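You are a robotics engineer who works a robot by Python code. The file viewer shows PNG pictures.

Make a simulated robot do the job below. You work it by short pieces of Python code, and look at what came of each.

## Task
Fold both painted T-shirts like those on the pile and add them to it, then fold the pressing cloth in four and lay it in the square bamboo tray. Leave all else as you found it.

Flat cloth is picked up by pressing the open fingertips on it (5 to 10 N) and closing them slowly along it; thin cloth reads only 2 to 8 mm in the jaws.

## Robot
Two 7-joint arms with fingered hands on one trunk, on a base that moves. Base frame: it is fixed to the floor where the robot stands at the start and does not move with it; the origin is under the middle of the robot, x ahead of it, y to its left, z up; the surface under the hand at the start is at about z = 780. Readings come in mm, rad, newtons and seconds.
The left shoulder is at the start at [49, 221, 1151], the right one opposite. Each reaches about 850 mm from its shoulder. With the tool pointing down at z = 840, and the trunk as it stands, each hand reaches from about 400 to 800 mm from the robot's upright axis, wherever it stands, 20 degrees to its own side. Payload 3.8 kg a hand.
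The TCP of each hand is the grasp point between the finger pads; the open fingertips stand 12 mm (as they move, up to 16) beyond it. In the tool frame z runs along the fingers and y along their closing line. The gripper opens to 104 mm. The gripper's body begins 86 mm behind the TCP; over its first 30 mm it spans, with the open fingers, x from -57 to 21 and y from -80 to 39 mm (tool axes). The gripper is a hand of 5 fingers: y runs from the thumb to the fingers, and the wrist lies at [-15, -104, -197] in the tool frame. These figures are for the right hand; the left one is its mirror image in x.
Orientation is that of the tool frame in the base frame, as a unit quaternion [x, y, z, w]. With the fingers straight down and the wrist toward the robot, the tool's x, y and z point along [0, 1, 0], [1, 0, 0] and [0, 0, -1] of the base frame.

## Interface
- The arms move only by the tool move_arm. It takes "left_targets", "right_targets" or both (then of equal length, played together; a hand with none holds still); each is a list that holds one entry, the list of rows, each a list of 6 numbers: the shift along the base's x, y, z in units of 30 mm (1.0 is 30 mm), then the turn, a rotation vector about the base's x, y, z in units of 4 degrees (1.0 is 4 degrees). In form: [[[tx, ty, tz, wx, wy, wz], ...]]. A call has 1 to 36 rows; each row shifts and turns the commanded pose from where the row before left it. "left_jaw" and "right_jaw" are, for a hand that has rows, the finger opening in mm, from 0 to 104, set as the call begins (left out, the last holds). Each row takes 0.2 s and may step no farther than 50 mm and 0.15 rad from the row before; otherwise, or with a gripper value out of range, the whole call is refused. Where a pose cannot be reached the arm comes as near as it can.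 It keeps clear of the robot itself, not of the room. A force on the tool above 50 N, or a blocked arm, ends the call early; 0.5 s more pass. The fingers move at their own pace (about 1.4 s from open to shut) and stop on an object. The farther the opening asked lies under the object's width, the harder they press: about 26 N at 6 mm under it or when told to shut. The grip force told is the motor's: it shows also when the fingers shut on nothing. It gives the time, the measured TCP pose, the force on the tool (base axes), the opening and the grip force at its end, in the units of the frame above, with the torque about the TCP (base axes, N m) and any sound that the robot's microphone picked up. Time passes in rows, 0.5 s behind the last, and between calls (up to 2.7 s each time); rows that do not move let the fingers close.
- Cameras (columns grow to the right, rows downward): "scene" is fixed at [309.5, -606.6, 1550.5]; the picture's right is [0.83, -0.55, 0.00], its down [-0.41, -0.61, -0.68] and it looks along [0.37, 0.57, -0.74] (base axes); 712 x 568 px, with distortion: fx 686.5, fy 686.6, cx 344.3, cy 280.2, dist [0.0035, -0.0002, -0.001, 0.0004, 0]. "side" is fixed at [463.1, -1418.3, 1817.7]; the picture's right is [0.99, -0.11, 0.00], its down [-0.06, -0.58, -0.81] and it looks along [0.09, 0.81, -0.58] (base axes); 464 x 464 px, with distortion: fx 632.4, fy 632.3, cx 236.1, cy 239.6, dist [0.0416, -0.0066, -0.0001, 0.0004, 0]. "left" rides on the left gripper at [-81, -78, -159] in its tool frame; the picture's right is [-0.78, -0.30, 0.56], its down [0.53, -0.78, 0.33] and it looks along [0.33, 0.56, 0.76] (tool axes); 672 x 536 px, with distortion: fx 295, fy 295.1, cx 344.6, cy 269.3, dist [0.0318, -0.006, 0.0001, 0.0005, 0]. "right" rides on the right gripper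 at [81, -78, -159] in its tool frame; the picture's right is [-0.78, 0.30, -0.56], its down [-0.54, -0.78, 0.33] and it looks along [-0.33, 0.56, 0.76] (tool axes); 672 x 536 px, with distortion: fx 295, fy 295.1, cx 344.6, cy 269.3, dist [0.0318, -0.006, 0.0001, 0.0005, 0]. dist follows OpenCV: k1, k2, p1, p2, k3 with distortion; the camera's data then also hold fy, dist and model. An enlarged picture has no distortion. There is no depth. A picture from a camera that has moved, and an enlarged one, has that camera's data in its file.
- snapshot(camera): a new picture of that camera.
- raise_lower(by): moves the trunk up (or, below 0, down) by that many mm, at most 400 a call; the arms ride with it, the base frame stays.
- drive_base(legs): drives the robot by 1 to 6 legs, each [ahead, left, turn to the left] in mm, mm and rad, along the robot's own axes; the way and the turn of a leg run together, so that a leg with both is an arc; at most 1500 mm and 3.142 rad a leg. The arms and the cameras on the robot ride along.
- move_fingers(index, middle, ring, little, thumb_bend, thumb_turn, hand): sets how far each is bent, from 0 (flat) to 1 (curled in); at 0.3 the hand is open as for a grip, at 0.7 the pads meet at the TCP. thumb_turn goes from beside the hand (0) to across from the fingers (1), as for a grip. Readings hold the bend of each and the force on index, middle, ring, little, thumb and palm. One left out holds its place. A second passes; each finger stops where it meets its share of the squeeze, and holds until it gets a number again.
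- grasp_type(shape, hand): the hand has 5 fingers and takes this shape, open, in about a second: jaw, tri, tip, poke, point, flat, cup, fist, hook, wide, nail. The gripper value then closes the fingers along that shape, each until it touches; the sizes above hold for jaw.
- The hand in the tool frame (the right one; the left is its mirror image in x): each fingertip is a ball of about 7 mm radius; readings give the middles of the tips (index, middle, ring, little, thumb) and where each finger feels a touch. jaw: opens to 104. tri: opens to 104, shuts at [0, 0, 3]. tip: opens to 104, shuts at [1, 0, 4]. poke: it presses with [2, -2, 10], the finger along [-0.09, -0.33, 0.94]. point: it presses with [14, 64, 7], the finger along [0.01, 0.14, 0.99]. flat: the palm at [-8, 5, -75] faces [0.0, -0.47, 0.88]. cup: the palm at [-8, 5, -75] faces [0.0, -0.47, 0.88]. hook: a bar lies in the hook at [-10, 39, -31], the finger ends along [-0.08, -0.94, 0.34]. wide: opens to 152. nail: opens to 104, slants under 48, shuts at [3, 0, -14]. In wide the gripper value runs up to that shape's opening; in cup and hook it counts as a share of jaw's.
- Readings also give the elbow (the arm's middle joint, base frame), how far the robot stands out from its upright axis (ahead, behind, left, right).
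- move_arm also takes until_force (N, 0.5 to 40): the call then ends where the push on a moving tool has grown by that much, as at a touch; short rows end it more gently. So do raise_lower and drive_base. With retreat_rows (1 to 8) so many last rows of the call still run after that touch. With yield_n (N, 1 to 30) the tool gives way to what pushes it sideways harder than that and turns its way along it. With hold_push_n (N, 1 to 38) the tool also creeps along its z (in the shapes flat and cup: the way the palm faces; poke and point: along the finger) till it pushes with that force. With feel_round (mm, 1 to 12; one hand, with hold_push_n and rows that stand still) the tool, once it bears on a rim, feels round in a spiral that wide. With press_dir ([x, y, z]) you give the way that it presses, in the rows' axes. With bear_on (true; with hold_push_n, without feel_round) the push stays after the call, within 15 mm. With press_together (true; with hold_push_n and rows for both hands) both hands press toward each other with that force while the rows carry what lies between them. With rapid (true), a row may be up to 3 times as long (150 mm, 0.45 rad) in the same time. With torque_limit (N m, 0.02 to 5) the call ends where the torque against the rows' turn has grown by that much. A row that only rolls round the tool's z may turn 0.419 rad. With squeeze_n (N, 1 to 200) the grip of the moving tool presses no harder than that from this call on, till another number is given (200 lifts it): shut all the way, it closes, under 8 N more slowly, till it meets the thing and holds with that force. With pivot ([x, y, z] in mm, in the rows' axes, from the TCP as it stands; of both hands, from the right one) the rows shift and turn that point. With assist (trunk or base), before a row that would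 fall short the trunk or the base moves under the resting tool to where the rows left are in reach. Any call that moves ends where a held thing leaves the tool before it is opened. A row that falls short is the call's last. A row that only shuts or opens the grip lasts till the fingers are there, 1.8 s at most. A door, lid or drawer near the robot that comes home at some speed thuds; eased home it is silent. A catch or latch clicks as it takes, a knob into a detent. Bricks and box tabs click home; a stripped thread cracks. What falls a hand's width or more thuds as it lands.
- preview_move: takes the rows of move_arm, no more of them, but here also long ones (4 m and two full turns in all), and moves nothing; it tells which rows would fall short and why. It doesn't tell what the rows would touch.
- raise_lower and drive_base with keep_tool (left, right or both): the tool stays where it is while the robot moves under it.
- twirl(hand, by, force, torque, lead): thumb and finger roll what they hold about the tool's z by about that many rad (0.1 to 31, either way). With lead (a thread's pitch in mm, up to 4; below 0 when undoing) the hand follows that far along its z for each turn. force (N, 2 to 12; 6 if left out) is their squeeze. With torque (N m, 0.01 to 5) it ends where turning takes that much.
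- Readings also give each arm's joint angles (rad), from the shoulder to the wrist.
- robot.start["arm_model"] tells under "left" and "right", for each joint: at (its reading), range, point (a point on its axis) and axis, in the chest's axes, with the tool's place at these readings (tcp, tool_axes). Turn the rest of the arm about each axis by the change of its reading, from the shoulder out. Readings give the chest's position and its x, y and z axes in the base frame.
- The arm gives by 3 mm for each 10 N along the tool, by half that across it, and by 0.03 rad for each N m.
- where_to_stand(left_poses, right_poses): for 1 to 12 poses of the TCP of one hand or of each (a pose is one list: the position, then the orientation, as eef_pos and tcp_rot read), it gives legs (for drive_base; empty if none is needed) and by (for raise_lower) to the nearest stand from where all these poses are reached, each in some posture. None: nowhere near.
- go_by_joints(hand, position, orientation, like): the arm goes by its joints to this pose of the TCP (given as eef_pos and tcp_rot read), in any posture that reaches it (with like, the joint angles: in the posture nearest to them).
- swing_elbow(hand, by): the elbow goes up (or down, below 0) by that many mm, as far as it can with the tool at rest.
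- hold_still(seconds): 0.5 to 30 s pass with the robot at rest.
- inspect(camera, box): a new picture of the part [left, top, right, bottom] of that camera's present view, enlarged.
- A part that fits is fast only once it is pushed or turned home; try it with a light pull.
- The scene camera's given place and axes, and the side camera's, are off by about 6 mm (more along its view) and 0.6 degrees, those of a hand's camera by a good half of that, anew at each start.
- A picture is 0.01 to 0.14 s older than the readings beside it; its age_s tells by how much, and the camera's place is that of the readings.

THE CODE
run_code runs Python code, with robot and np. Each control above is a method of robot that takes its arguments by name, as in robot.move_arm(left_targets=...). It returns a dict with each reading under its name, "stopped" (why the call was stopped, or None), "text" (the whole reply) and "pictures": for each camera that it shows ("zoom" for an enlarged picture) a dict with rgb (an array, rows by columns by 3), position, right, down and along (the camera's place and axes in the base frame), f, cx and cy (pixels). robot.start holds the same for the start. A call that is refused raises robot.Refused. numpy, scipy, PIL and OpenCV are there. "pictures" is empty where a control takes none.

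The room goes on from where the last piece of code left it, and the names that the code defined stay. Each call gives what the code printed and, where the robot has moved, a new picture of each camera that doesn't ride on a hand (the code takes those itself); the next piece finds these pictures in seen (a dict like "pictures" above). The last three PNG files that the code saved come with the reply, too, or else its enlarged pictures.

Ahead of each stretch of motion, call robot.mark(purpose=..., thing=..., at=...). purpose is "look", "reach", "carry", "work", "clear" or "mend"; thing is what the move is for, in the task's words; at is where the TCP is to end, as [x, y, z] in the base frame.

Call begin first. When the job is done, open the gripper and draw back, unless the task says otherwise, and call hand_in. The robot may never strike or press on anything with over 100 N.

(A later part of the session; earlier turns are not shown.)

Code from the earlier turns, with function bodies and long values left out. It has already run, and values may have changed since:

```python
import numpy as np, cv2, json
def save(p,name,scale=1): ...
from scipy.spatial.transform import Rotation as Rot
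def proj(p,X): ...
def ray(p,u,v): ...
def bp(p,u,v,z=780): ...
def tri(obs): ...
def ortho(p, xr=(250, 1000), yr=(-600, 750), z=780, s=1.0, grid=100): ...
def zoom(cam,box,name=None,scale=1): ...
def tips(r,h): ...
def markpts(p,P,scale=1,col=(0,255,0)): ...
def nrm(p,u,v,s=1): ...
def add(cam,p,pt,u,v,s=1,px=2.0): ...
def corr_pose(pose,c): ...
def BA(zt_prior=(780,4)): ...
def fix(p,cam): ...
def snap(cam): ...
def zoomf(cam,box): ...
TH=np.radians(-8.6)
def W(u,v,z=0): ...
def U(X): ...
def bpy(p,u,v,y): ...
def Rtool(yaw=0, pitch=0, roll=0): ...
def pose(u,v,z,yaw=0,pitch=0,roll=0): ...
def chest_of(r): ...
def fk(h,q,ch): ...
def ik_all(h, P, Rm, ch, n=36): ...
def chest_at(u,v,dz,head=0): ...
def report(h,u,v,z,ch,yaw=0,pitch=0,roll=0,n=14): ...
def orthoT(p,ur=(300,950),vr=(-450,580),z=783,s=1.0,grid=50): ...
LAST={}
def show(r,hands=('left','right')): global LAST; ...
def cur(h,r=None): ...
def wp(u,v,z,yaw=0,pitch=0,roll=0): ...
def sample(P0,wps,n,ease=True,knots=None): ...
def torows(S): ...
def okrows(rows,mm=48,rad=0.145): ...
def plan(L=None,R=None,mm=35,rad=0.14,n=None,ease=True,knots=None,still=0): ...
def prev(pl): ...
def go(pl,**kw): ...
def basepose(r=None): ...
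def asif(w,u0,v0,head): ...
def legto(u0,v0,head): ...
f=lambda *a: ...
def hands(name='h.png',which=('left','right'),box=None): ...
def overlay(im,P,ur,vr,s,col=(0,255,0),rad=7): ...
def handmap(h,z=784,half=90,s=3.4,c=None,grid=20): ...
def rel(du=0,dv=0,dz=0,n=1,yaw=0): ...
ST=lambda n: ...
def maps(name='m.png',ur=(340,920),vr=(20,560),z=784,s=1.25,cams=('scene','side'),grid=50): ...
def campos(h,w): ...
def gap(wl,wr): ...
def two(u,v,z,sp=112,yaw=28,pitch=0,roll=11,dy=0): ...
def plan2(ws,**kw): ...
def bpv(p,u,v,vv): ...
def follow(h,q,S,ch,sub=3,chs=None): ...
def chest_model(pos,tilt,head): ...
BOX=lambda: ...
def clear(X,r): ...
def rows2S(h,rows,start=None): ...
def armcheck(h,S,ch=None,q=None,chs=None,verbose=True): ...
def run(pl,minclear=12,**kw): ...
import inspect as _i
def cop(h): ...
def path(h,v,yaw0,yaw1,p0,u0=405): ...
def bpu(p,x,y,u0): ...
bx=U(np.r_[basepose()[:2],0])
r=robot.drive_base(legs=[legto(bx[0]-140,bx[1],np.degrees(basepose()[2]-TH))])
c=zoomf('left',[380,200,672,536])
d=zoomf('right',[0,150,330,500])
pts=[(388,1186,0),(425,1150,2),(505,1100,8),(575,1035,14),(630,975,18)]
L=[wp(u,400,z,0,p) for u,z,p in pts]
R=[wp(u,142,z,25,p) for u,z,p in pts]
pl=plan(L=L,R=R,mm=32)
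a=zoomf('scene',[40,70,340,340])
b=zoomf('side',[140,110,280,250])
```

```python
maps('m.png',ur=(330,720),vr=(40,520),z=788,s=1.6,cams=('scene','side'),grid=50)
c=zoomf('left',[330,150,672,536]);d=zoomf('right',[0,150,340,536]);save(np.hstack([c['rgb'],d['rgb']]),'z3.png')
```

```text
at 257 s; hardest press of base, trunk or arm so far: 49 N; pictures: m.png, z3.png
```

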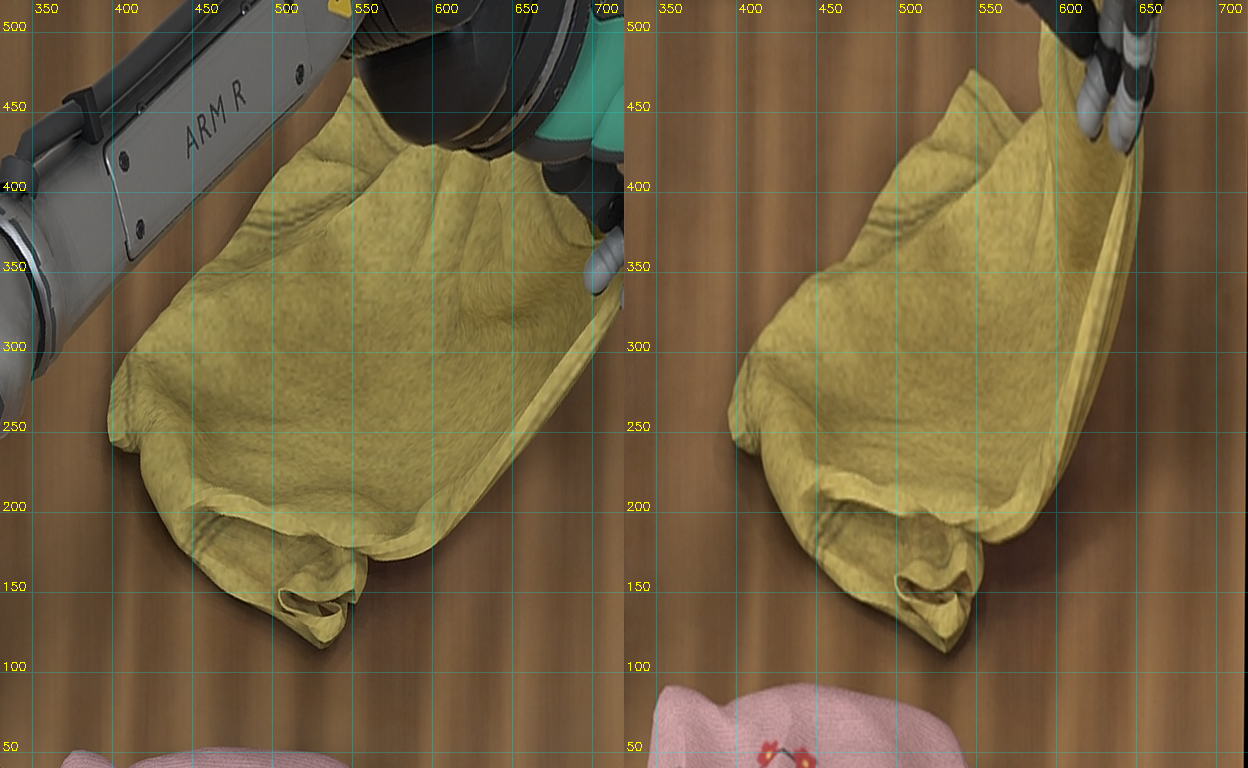

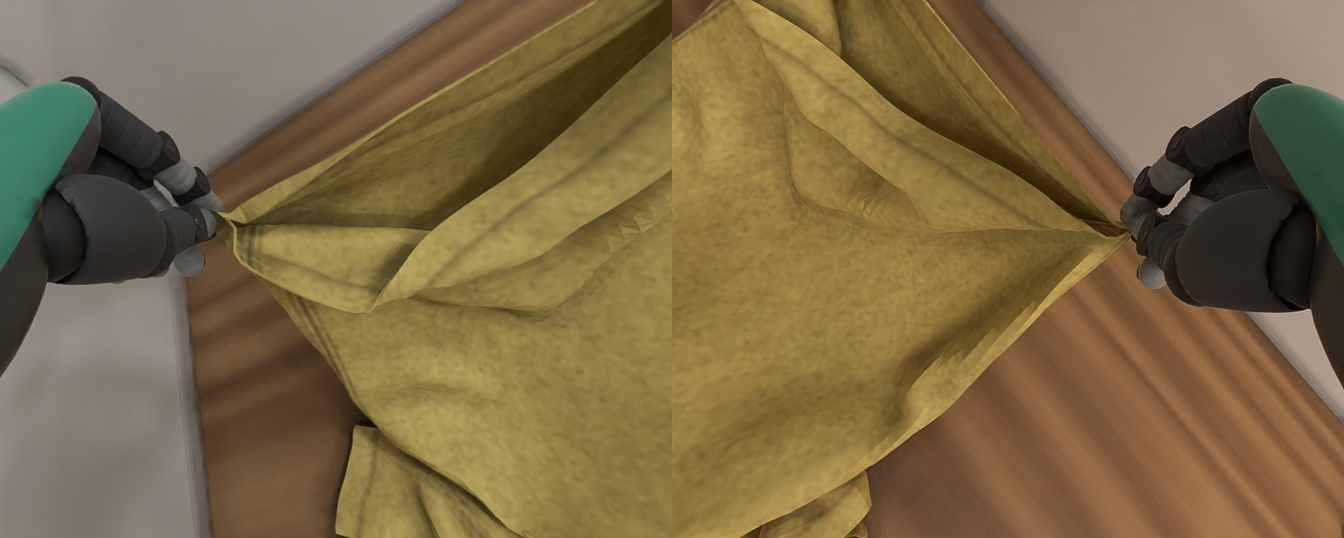

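```python
print(LAST['chest position'],LAST['chest axes'],LAST['trunk travel left (down, up)'],LAST['stands out'])
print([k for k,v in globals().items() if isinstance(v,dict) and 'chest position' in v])
for k,v in list(globals().items()):
    if isinstance(v,dict) and 'chest position' in v:
        bpz=np.array(v['robot x, y, heading']);ch=np.array(v['chest position']);dd=Rot.from_euler('z',-bpz[2]).apply(ch-np.r_[bpz[:2],0]);print(k,dd.round(),round(np.degrees(np.arcsin(-v['chest axes'][0][2])),1),v['trunk travel left (down, up)'])
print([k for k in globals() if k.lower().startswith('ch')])
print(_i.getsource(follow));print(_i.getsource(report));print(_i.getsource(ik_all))
```

```text
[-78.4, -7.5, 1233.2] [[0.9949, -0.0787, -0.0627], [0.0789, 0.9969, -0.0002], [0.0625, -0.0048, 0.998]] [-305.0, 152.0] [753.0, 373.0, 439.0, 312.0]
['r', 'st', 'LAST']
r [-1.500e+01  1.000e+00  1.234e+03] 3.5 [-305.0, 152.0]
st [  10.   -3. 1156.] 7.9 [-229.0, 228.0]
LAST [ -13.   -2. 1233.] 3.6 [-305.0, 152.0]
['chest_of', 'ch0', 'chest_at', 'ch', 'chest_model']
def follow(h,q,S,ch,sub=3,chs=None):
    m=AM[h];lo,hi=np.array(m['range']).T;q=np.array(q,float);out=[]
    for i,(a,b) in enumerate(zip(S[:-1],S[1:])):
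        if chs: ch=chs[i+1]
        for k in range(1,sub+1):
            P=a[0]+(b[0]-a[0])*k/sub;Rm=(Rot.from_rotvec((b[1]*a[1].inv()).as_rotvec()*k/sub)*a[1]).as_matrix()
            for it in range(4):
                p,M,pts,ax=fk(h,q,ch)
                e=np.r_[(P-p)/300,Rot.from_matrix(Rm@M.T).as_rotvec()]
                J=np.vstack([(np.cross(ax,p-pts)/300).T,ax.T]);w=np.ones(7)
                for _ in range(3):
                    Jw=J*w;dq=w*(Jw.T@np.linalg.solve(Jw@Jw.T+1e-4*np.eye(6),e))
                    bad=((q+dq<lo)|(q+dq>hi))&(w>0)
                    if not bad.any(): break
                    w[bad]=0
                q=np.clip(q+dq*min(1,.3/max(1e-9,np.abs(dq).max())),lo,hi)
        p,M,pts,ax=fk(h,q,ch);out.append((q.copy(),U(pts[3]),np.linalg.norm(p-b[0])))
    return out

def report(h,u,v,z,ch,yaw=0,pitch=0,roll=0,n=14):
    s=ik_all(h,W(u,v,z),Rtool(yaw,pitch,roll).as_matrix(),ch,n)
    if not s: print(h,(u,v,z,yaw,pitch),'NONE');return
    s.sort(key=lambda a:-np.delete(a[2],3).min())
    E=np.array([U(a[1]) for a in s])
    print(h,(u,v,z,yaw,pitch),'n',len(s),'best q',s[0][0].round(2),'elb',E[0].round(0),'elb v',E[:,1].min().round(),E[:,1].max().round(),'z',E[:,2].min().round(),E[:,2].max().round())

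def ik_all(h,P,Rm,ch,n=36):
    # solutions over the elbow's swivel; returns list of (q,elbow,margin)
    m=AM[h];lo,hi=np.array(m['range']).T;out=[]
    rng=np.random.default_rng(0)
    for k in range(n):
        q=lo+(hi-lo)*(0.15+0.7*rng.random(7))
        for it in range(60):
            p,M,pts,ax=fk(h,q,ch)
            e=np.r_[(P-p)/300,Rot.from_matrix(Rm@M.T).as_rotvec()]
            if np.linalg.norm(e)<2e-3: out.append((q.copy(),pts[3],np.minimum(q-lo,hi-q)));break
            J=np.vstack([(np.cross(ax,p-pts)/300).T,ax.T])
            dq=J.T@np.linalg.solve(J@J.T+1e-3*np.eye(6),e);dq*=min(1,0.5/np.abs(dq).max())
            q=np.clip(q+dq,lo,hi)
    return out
at 257 s; hardest press of base, trunk or arm so far: 49 N; pictures: none, as the robot has not moved
```

```python
def CH(u0,v0,head,cz):
    off=np.interp(cz,[977,1156,1233,1277],[68,10,-14,-25]);tilt=np.interp(cz,[977,1156,1233,1277],[22,7.9,3.5,1.5])
    a=TH+np.radians(head);return chest_model(W(u0,v0,cz)+off*np.array([np.cos(a),np.sin(a),0]),tilt,a)
def fore(h,steps,q=None,P=None,ch=None):
    # steps: list of (waypoints, chest params)
    q=np.array(LAST[h+'_joint angles'] if q is None else q);P=P or cur(h)
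    c0=ch
    for ws,c1 in steps:
        S=sample(P,ws,14);chs=[CH(*(np.array(c0)+(np.array(c1)-np.array(c0))*i/14)) for i in range(15)]
        print('   ',U(S[-1][0]).round(),c1,end='');_,o=armcheck(h,S,chs[0],q,chs);q=o[-1][0];P=S[-1];c0=c1
    return q,P
c0=(-65,-17.5,4.2,1233)
for cz in (1140,1110):
  c1=(-65,-17.5,4.2,cz);c2=(75,-17.5,4.2,cz);dz=(cz-1233)*0.93
  fore('left',[([wp(632,400,975+dz,0,18)],c1),([wp(772,400,975+dz,0,18)],c2),([wp(795,400,805,0,20)],c2),([wp(700,430,870,10,10),wp(545,465,795,30,0)],c2),([wp(470,500,810,40,0)],c2)],ch=c0)
  fore('right',[([wp(631,143,975+dz,25,18)],c1),([wp(771,143,975+dz,25,18)],c2),([wp(795,143,805,25,20)],c2),([wp(700,130,870,25,10),wp(530,125,795,30,0)],c2),([wp(450,35,870,30,0)],c2)],ch=c0)
```

```text
[632. 400. 889.] (-65, -17.5, 4.2, 1140)   left min clearance (104, 'wrist', 'left wall', 1) end elbow [148. 392. 988.] q [0.96, 0.67, -0.42, 1.18, 0.79, -0.85, -0.01] max err 0
    [772. 400. 889.] (75, -17.5, 4.2, 1140)   left min clearance (105, 'wrist', 'left wall', 1) end elbow [288. 392. 988.] q [0.96, 0.67, -0.42, 1.18, 0.79, -0.85, -0.01] max err 0
    [795. 400. 805.] (75, -17.5, 4.2, 1140)   left min clearance (105, 'wrist', 'left wall', 1) end elbow [305. 362. 975.] q [0.96, 0.54, -0.45, 0.89, 0.85, -0.59, -0.19] max err 0
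    [545. 465. 795.] (75, -17.5, 4.2, 1140)   left min clearance (45, 'elbow', 'left wall', 13) end elbow [120. 462. 989.] q [0.13, 1.06, -0.06, 1.84, 0.61, -1.15, 0.8] max err 0
    [470. 500. 810.] (75, -17.5, 4.2, 1140)   left min clearance (39, 'elbow', 'left wall', 6) end elbow [ 52. 458. 995.] q [-0.33, 1.02, 0.4, 2.03, 0.59, -1.22, 0.89] max err 0
    [631. 143. 889.] (-65, -17.5, 4.2, 1140)   right min clearance (133, 'wrist', 'pile', 14) end elbow [ 289. -196. 1067.] q [1.49, 0.04, -1.45, 0.97, 0.64, -0.76, 0.87] max err 0
    [771. 143. 889.] (75, -17.5, 4.2, 1140)   right min clearance (133, 'wrist', 'pile', 1) end elbow [ 429. -196. 1068.] q [1.49, 0.04, -1.46, 0.97, 0.64, -0.76, 0.87] max err 0
    [795. 143. 805.] (75, -17.5, 4.2, 1140)   right min clearance (73, 'wrist', 'pile', 14) end elbow [ 409. -147. 1037.] q [1.38, -0.13, -1.5, 0.57, 0.58, -0.48, 0.84] max err 0
    [530. 125. 795.] (75, -17.5, 4.2, 1140)   right min clearance (80, 'wrist', 'pile', 1) end elbow [ 415. -267. 1022.] q [1.33, 0.28, -1.59, 1.75, 0.59, -1.21, 1.16] max err 0
    [450.  35. 870.] (75, -17.5, 4.2, 1140)   right min clearance (85, 'wrist', 'pile', 1) end elbow [ 398. -358. 1051.] q [1.4, 0.61, -1.52, 2.3, 0.66, -1.43, 1.25] max err 0
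    [632. 400. 861.] (-65, -17.5, 4.2, 1110)   left min clearance (104, 'wrist', 'left wall', 1) end elbow [149. 398. 953.] q [0.96, 0.69, -0.4, 1.25, 0.79, -0.87, 0.02] max err 0
    [772. 400. 861.] (75, -17.5, 4.2, 1110)   left min clearance (104, 'elbow', 'left wall', 3) end elbow [289. 398. 953.] q [0.96, 0.69, -0.4, 1.25, 0.79, -0.87, 0.02] max err 0
    [795. 400. 805.] (75, -17.5, 4.2, 1110)   left min clearance (96, 'elbow', 'table', 13) end elbow [303. 376. 943.] q [0.97, 0.6, -0.43, 1.04, 0.8, -0.68, -0.09] max err 0
    [545. 465. 795.] (75, -17.5, 4.2, 1110)   left min clearance (37, 'elbow', 'left wall', 13) end elbow [121. 470. 970.] q [0.11, 1.1, 0.04, 1.92, 0.67, -1.21, 0.8] max err 0
    [470. 500. 810.] (75, -17.5, 4.2, 1110)   left min clearance (36, 'elbow', 'left wall', 2) end elbow [ 55. 454. 957.] q [-0.29, 0.98, 0.51, 2.09, 0.62, -1.32, 0.82] max err 0
    [631. 143. 861.] (-65, -17.5, 4.2, 1110)   right min clearance (107, 'wrist', 'pile', 14) end elbow [ 299. -204. 1034.] q [1.52, 0.07, -1.44, 1.04, 0.61, -0.8, 0.89] max err 0
    [771. 143. 861.] (75, -17.5, 4.2, 1110)   right min clearance (107, 'wrist', 'pile', 1) end elbow [ 439. -204. 1035.] q [1.53, 0.07, -1.45, 1.04, 0.61, -0.8, 0.9] max err 0
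    [795. 143. 805.] (75, -17.5, 4.2, 1110)   right min clearance (73, 'wrist', 'pile', 14) end elbow [ 428. -176. 1013.] q [1.45, -0.03, -1.48, 0.79, 0.55, -0.6, 0.9] max err 0
    [530. 125. 795.] (75, -17.5, 4.2, 1110)   right min clearance (80, 'wrist', 'pile', 1) end elbow [ 428. -269. 1002.] q [1.42, 0.29, -1.55, 1.82, 0.63, -1.28, 1.16] max err 0
    [450.  35. 870.] (75, -17.5, 4.2, 1110)   right min clearance (85, 'wrist', 'pile', 1) end elbow [ 412. -354. 1031.] q [1.48, 0.6, -1.46, 2.35, 0.75, -1.5, 1.26] max err 0
at 257 s; hardest press of base, trunk or arm so far: 49 N; pictures: none, as the robot has not moved
```

```python
robot.mark(purpose='work',thing='yellow T-shirt',at=list(W(795,143,808)))
r=robot.raise_lower(by=-82);show(r)
r=robot.drive_base(legs=[legto(75,-17.5,4.3)]);show(r)
print(LAST['chest position'],U(np.r_[basepose()[:2],0]))
maps('m.png',ur=(350,860),vr=(40,520),z=786,s=1.4,cams=('scene','side'),grid=50)
c=zoomf('left',[330,150,672,536]);d=zoomf('right',[0,150,340,536]);save(np.hstack([c['rgb'],d['rgb']]),'z3.png')
```

```text
t 258.3 stopped None
left uvz [632.9 400.7 895.4] yaw -0.3 zaxis [ 0.31 -0.   -0.95] F [-0.4 -0.2  0.6] w 0.0 gf 26.2 ff [0.1, 0.0, 0.0, 0.1, 0.1, 0.0]
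   elbow [151. 371. 984.] q [0.91, 0.57, -0.26, 1.16, 0.71, -0.89, -0.11] tips [[-6.2, 13.4, 6.4], [9.8, -7.0, 0.5], [27.8, 0.4, -0.2], [41.9, 1.2, -11.8], [-0.6, 6.1, 0.4]]
right uvz [632.1 141.1 894.3] yaw 25.1 zaxis [ 0.28  0.13 -0.95] F [-0.2 -0.1 -0.6] w 0.2 gf 25.7 ff [0.1, 0.0, 0.0, 0.0, 0.0, 0.0]
   elbow [ 249. -161. 1009.] q [1.16, -0.12, -0.81, 0.93, 0.24, -0.87, 0.46] tips [[7.0, 15.3, 3.8], [-9.6, -7.2, -0.7], [-28.3, 1.7, -0.4], [-43.7, 4.6, -12.8], [0.0, 9.1, -2.0]]
t 260.8 stopped None
left uvz [770.7 400.4 890.7] yaw -0.1 zaxis [ 0.31 -0.   -0.95] F [-0.9 -0.1  0.5] w 0.0 gf 26.0 ff [0.0, 0.1, 0.0, 0.0, 0.1, 0.1]
   elbow [289. 368. 982.] q [0.91, 0.57, -0.27, 1.16, 0.71, -0.89, -0.11] tips [[-6.2, 13.4, 6.4], [9.8, -7.0, 0.5], [27.8, 0.4, -0.2], [41.9, 1.2, -11.8], [-0.6, 6.1, 0.4]]
right uvz [771.  143.4 891.6] yaw 25.3 zaxis [ 0.28  0.13 -0.95] F [ 0.  -0.2 -0.1] w 0.2 gf 25.9 ff [0.0, 0.1, 0.0, 0.0, 0.0, 0.0]
   elbow [ 393. -162. 1013.] q [1.16, -0.12, -0.82, 0.93, 0.24, -0.87, 0.47] tips [[7.0, 15.3, 3.8], [-9.6, -7.2, -0.7], [-28.3, 1.7, -0.4], [-43.7, 4.6, -12.8], [0.0, 9.1, -2.0]]
[82.4, -31.5, 1150.9] [ 71.87438489 -19.16775409   0.        ]
at 261 s; hardest press of base, trunk or arm so far: 49 N; pictures: scene, side, m.png, z3.png
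```

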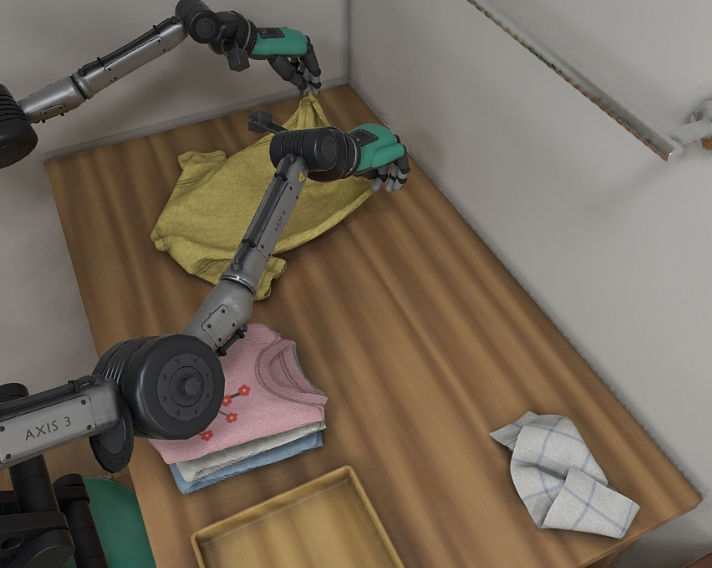

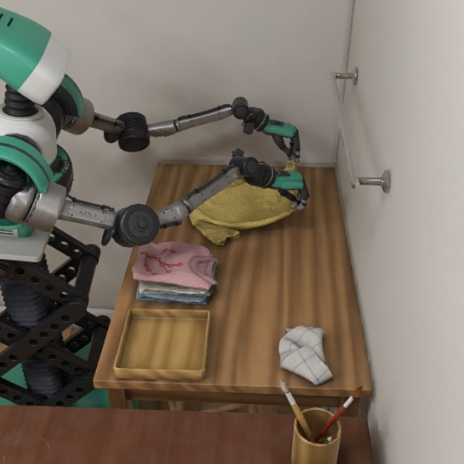

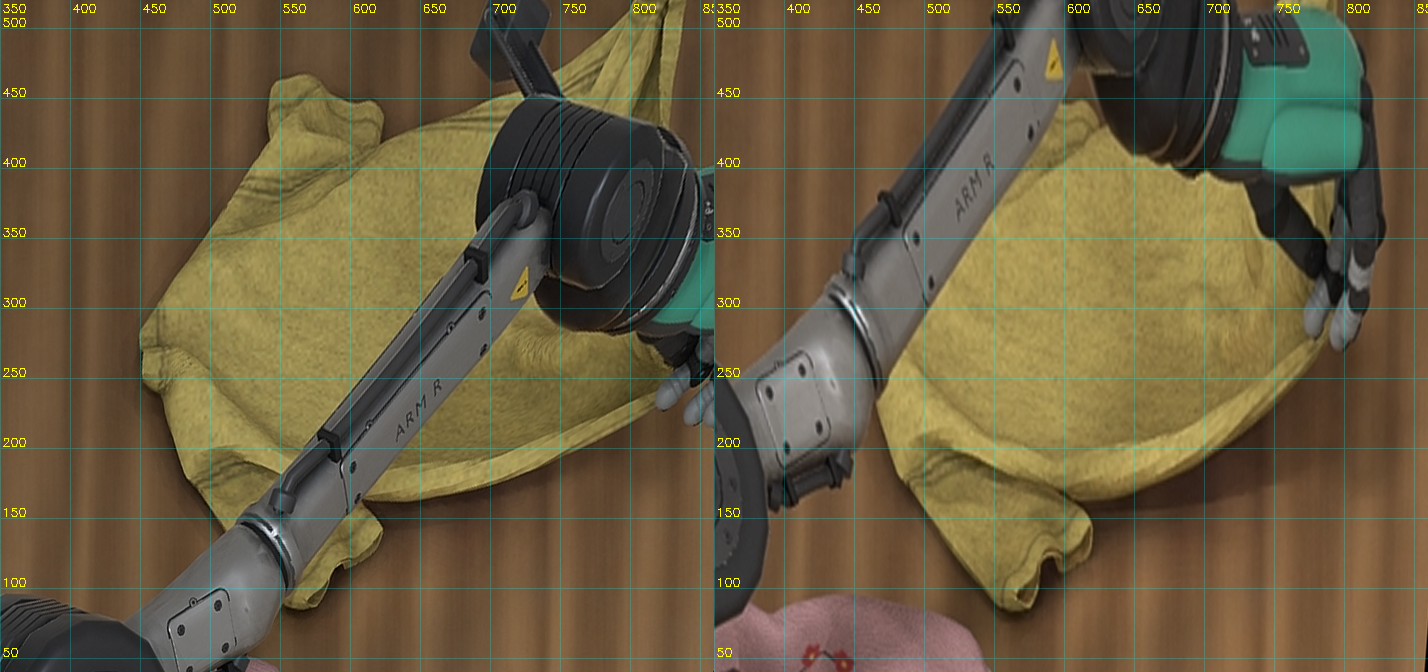

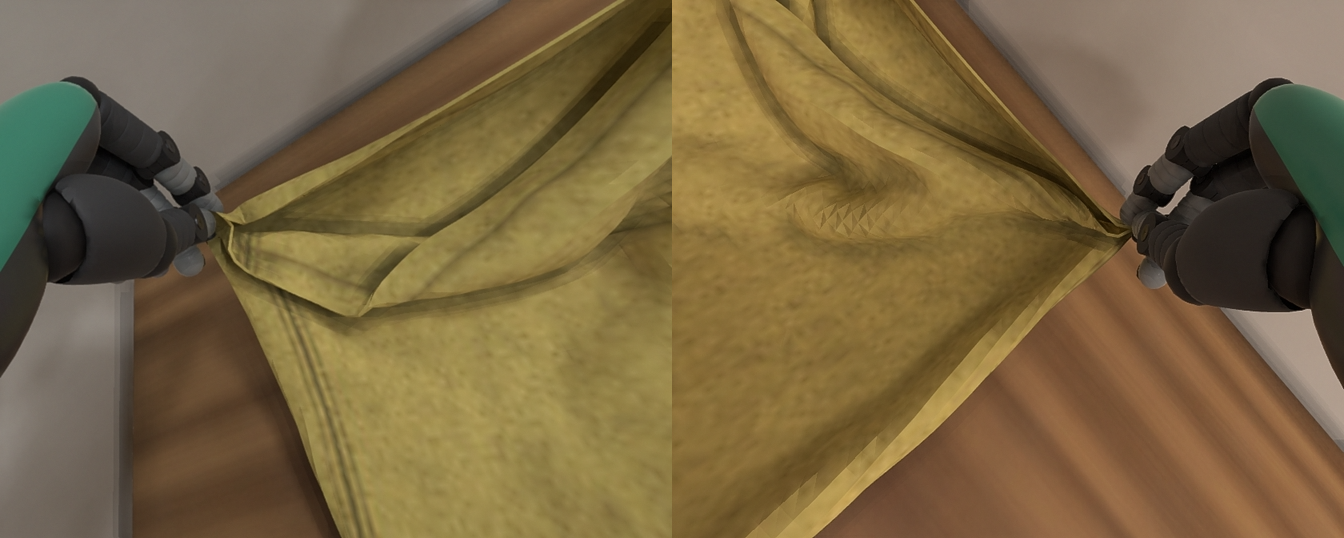

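```python
def epi(p1,pts1,p2,poly2):
    poly=np.array(poly2,float);tt=np.linspace(0,len(poly)-1,400);pp=np.c_[np.interp(tt,range(len(poly)),poly[:,0]),np.interp(tt,range(len(poly)),poly[:,1])]
    for q in pts1:
        ds=np.linspace(80,500,841);X=np.array(p1['position'])+ds[:,None]*ray(p1,*q)/np.linalg.norm(ray(p1,*q));uv=proj(p2,X)
        D=np.linalg.norm(uv[:,None]-pp[None],axis=2).min(1);i=D.argmin();print(q,U(X[i]).round(),D[i].round(1))
c=zoomf('left',[330,60,672,330]);d=zoomf('right',[0,0,340,330]);save(np.hstack([c['rgb'],d['rgb']]),'z3.png')
```

```text
at 261 s; hardest press of base, trunk or arm so far: 49 N; pictures: z3.png
```

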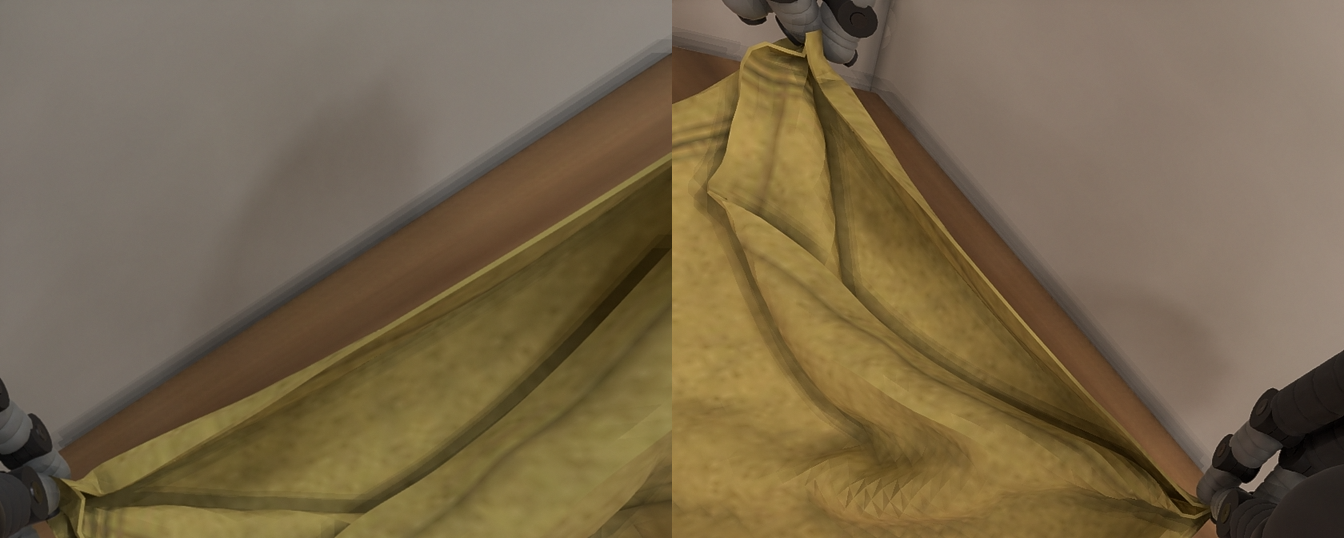

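```python
L=[wp(790,400,845,0,20),wp(797,400,804,0,22)];R=[wp(790,143,845,25,20),wp(797,143,804,25,22)]
pl=plan(L=L,R=R,mm=30);run(pl)
maps('m.png',ur=(400,860),vr=(40,520),z=786,s=1.4,cams=('scene','side'),grid=50)
c=zoomf('left',[250,100,672,536]);d=zoomf('right',[0,100,420,536]);save(np.hstack([c['rgb'],d['rgb']]),'z3.png')
```

```text
rows 4 | every row is in reach
   left min clearance (105, 'wrist', 'left wall', 1) end elbow [307. 340. 976.] q [0.92, 0.45, -0.29, 0.82, 0.82, -0.56, -0.35] max err 0
   right min clearance (66, 'wrist', 'pile', 4) end elbow [ 383. -122. 1024.] q [1.19, -0.26, -0.83, 0.43, 0.16, -0.43, 0.51] max err 0
t 262.3 stopped None
left uvz [795.5 400.5 803.3] yaw 0.0 zaxis [ 0.37  0.   -0.93] F [-0.2 -0.   0.5] w 0.0 gf 26.4 ff [0.0, 0.0, 0.1, 0.1, 0.0, 0.0]
   elbow [302. 343. 973.] q [0.92, 0.46, -0.29, 0.84, 0.81, -0.57, -0.33] tips [[-6.2, 13.4, 6.4], [9.8, -7.0, 0.5], [27.8, 0.4, -0.2], [41.9, 1.2, -11.8], [-0.6, 6.1, 0.4]]
right uvz [795.7 142.9 804.5] yaw 25.2 zaxis [ 0.34  0.16 -0.93] F [ 0.6  0.3 -0.3] w 0.2 gf 25.9 ff [0.1, 0.1, 0.0, 0.0, 0.0, 0.0]
   elbow [ 392. -133. 1032.] q [1.26, -0.2, -1.19, 0.47, 0.36, -0.43, 0.7] tips [[7.0, 15.3, 3.8], [-9.6, -7.2, -0.7], [-28.3, 1.7, -0.4], [-43.7, 4.6, -12.8], [0.0, 9.1, -2.0]]
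at 263 s; hardest press of base, trunk or arm so far: 49 N; pictures: scene, side, m.png, z3.png
```

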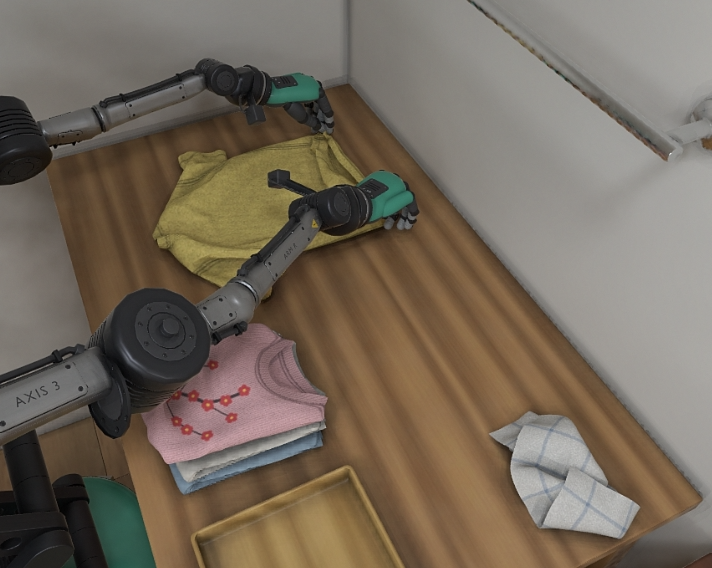

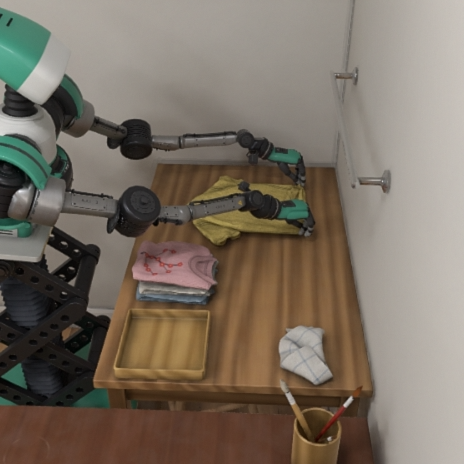

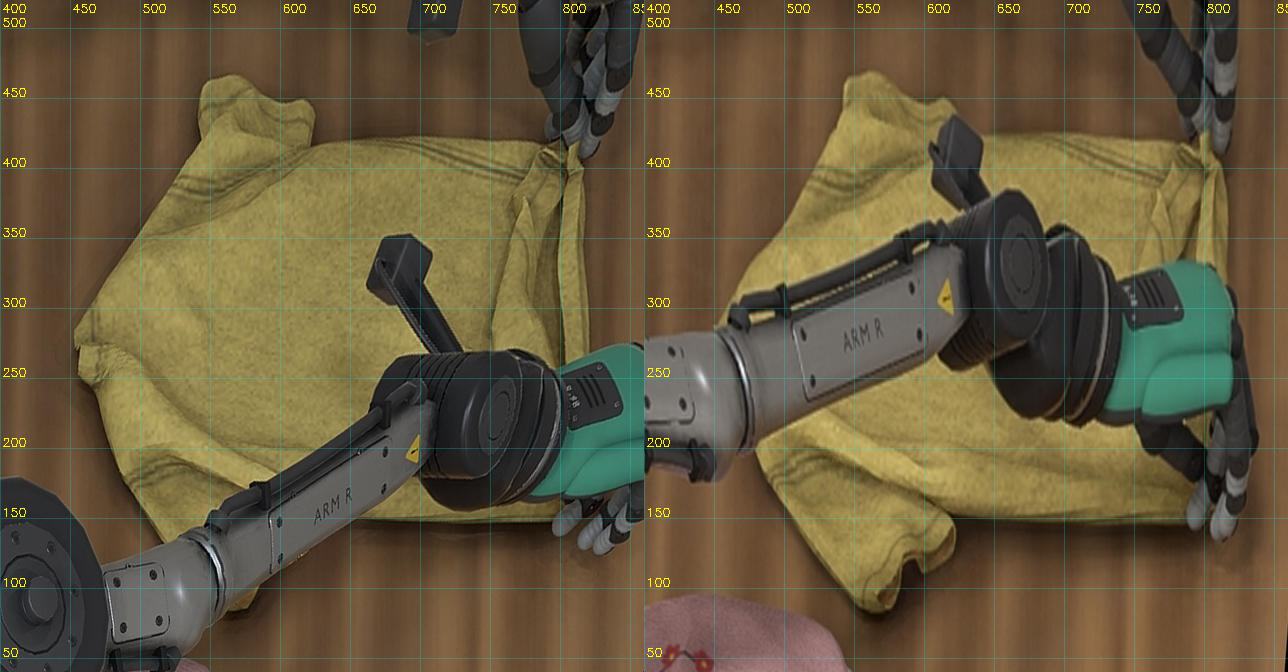

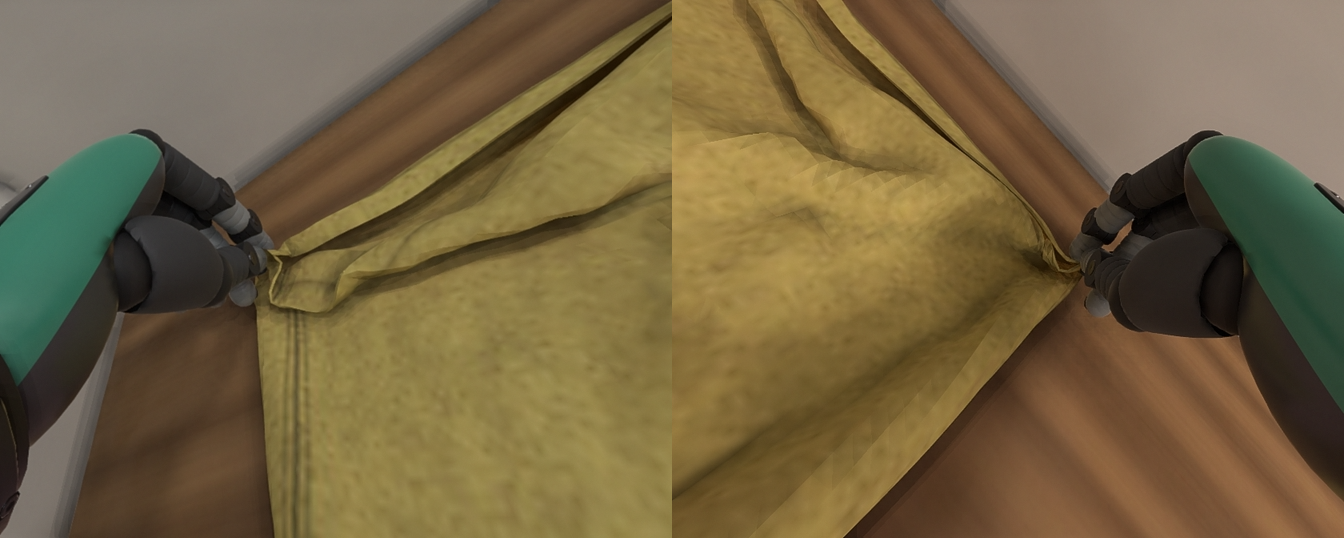

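```python
robot.mark(purpose='reach',thing='yellow T-shirt sleeves',at=list(W(578,118,835)))
L=[wp(803,404,835,0,20),wp(690,425,875,-3,10),wp(578,446,838,-8,2)]
R=[wp(800,140,835,25,22),wp(690,128,875,33,10),wp(578,118,838,42,2)]
pl=plan(L=L,R=R,mm=36)
for k in pl: pl[k][0]=ST(2)+pl[k][0]
run(pl,left_jaw=30,right_jaw=30,minclear=22)
maps('m.png',ur=(400,860),vr=(40,520),z=786,s=1.4,cams=('scene','side'),grid=50)
save(np.hstack([handmap('left',z=788,half=80,s=3.6),handmap('right',z=788,half=80,s=3.6)]),'hm.png');hands()
```

```text
rows 15 | every row is in reach
   left min clearance (44, 'wrist', 'left wall', 15) end elbow [146. 446. 980.] q [0.3, 0.94, 0.02, 1.65, 1.06, -1.11, -0.17] max err 0
   right min clearance (66, 'wrist', 'pile', 1) end elbow [ 390. -274.  996.] q [1.14, 0.29, -1.25, 1.64, 0.66, -1.15, 0.61] max err 0
t 267.0 stopped None
left uvz [579.  444.7 838.3] yaw -8.1 zaxis [ 0.04 -0.   -1.  ] F [ 1.2 -0.6 -0.4] w 31.3 gf 0.0 ff [0.0, 0.0, 0.0, 0.0, 0.0, 0.1]
   elbow [147. 442. 978.] q [0.3, 0.93, 0.02, 1.65, 1.05, -1.12, -0.18] tips [[-6.1, 22.3, 3.9], [11.4, 21.2, 3.4], [28.0, 22.8, 0.8], [42.2, 24.6, -11.4], [-0.8, -22.5, 3.2]]
right uvz [578.4 116.9 837.8] yaw 41.6 zaxis [ 0.03  0.02 -1.  ] F [-0.4  0.1  0.5] w 31.3 gf 0.1 ff [0.0, 0.0, 0.0, 0.0, 0.0, 0.0]
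   elbow [ 411. -283. 1037.] q [1.32, 0.33, -1.45, 1.65, 0.75, -1.05, 0.75] tips [[6.3, 22.0, 4.2], [-11.2, 21.8, 3.5], [-27.8, 22.1, -0.1], [-42.4, 24.9, -12.3], [-0.4, -23.8, 3.0]]
at 267 s; hardest press of base, trunk or arm so far: 49 N; pictures: scene, side, m.png, hm.png, h.png
```

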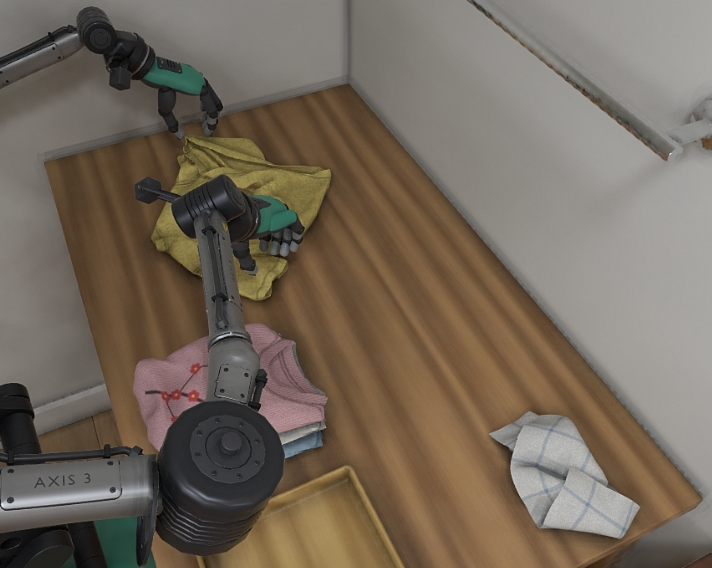

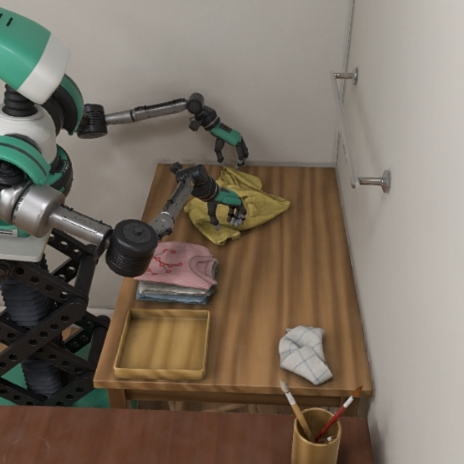

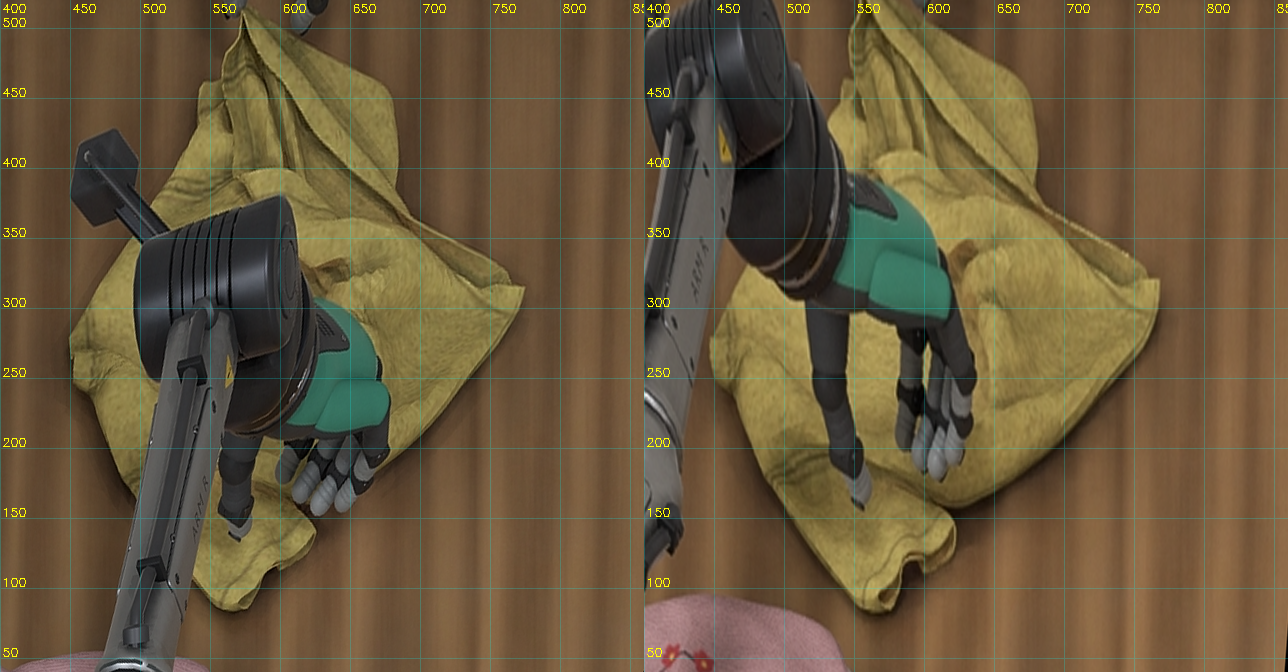

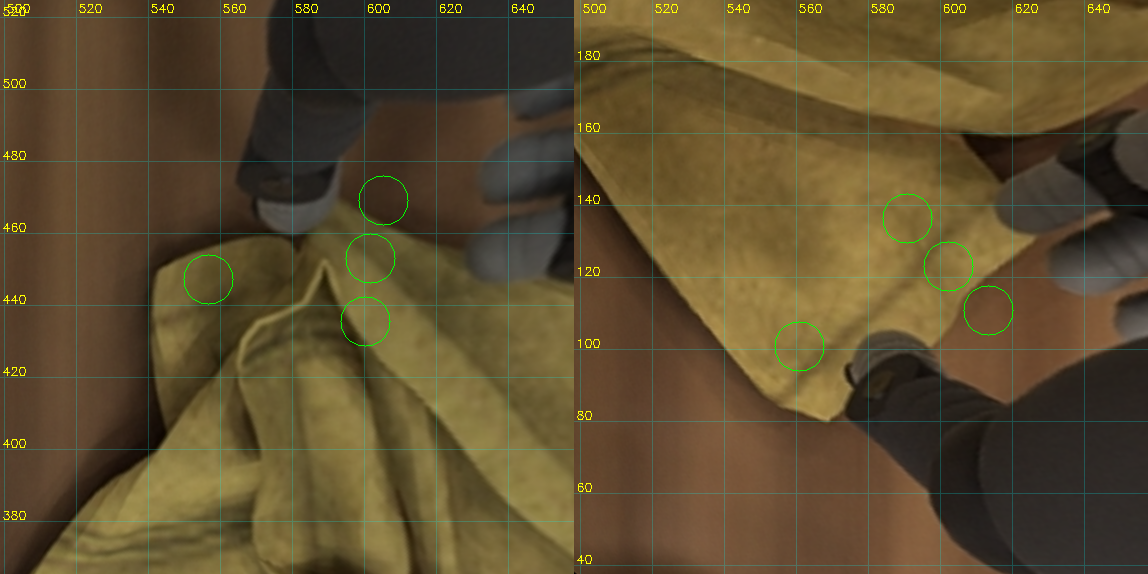

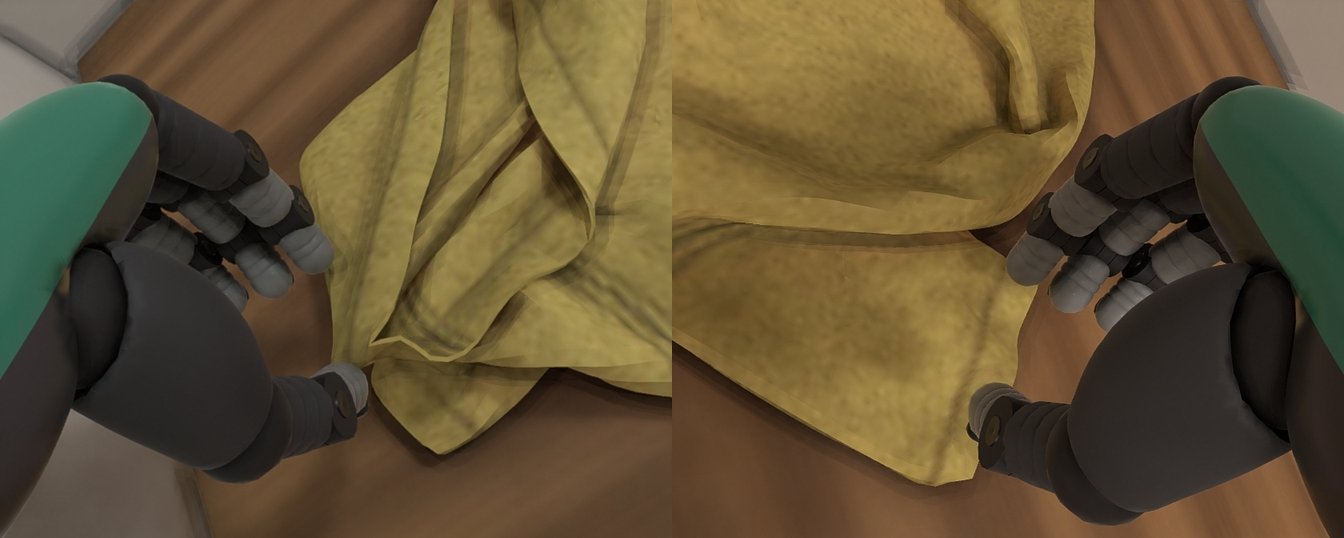

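```python
a=zoomf('scene',[150,100,240,180]);save(a,'z1.png');b=zoomf('side',[200,145,260,205]);save(b,'z2.png')
c=zoomf('left',[290,320,420,430]);save(c,'z3.png')
```

```text
at 267 s; hardest press of base, trunk or arm so far: 49 N; pictures: z1.png, z2.png, z3.png
```

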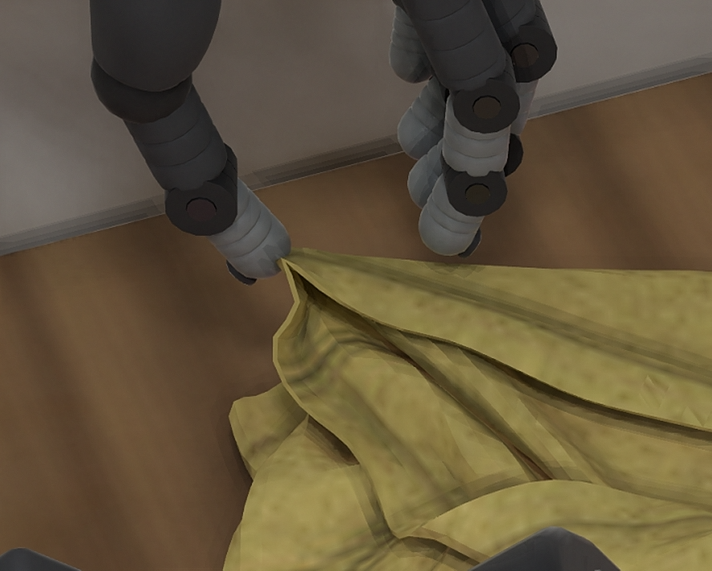

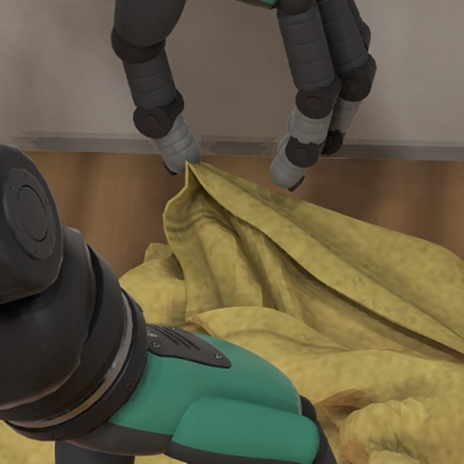

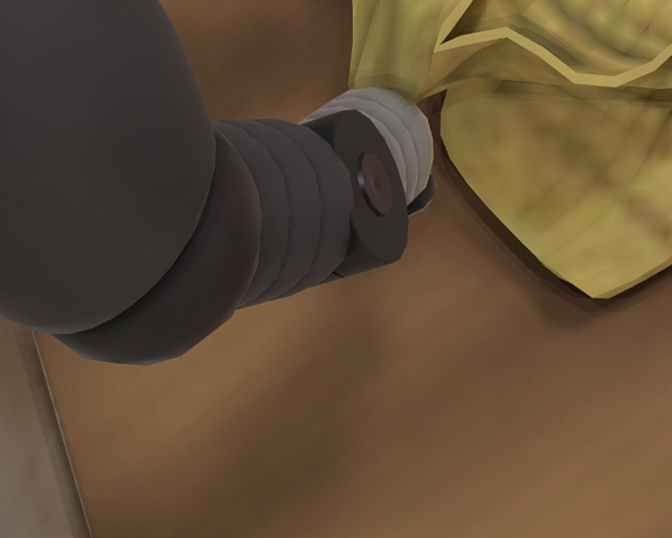

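```python
robot.mark(purpose='reach',thing='yellow T-shirt sleeve',at=list(W(574,110,795)))
pl=plan(R=[wp(573.5,110,815,44,2,-4),wp(573.5,110,802,44,2,-4)],n=3,still=4)
run(pl,hold_push_n=7)
print(cop('right'),LAST['right_wrist_torque'])
d=zoomf('right',[200,200,420,500]);save(d,'z2.png')
save(handmap('right',z=786,half=70,s=4),'hm.png')
```

```text
rows 7 | every row is in reach
   right min clearance (80, 'wrist', 'pile', 3) end elbow [ 405. -284. 1027.] q [1.28, 0.34, -1.51, 1.64, 0.66, -1.01, 0.74] max err 0
t 269.0 stopped None
right uvz [573.  111.8 793.2] yaw 44.2 zaxis [ 0.08 -0.02 -1.  ] F [0.9 1.  3.9] w 25.8 gf 1.0 ff [0.0, 0.0, 0.0, 0.1, 0.0, 0.0]
   elbow [ 400. -283. 1022.] q [1.26, 0.33, -1.51, 1.62, 0.64, -1.0, 0.74] tips [[5.2, 16.8, 2.7], [-10.7, 19.1, 3.1], [-27.9, 15.0, 0.2], [-42.3, 15.9, -11.6], [-0.7, -15.5, 1.0]]
[ -2.9 -13.2  11.7] [-0.03, 0.02, 0.03]
at 269 s; hardest press of base, trunk or arm so far: 49 N; pictures: scene, side, z2.png, hm.png
```

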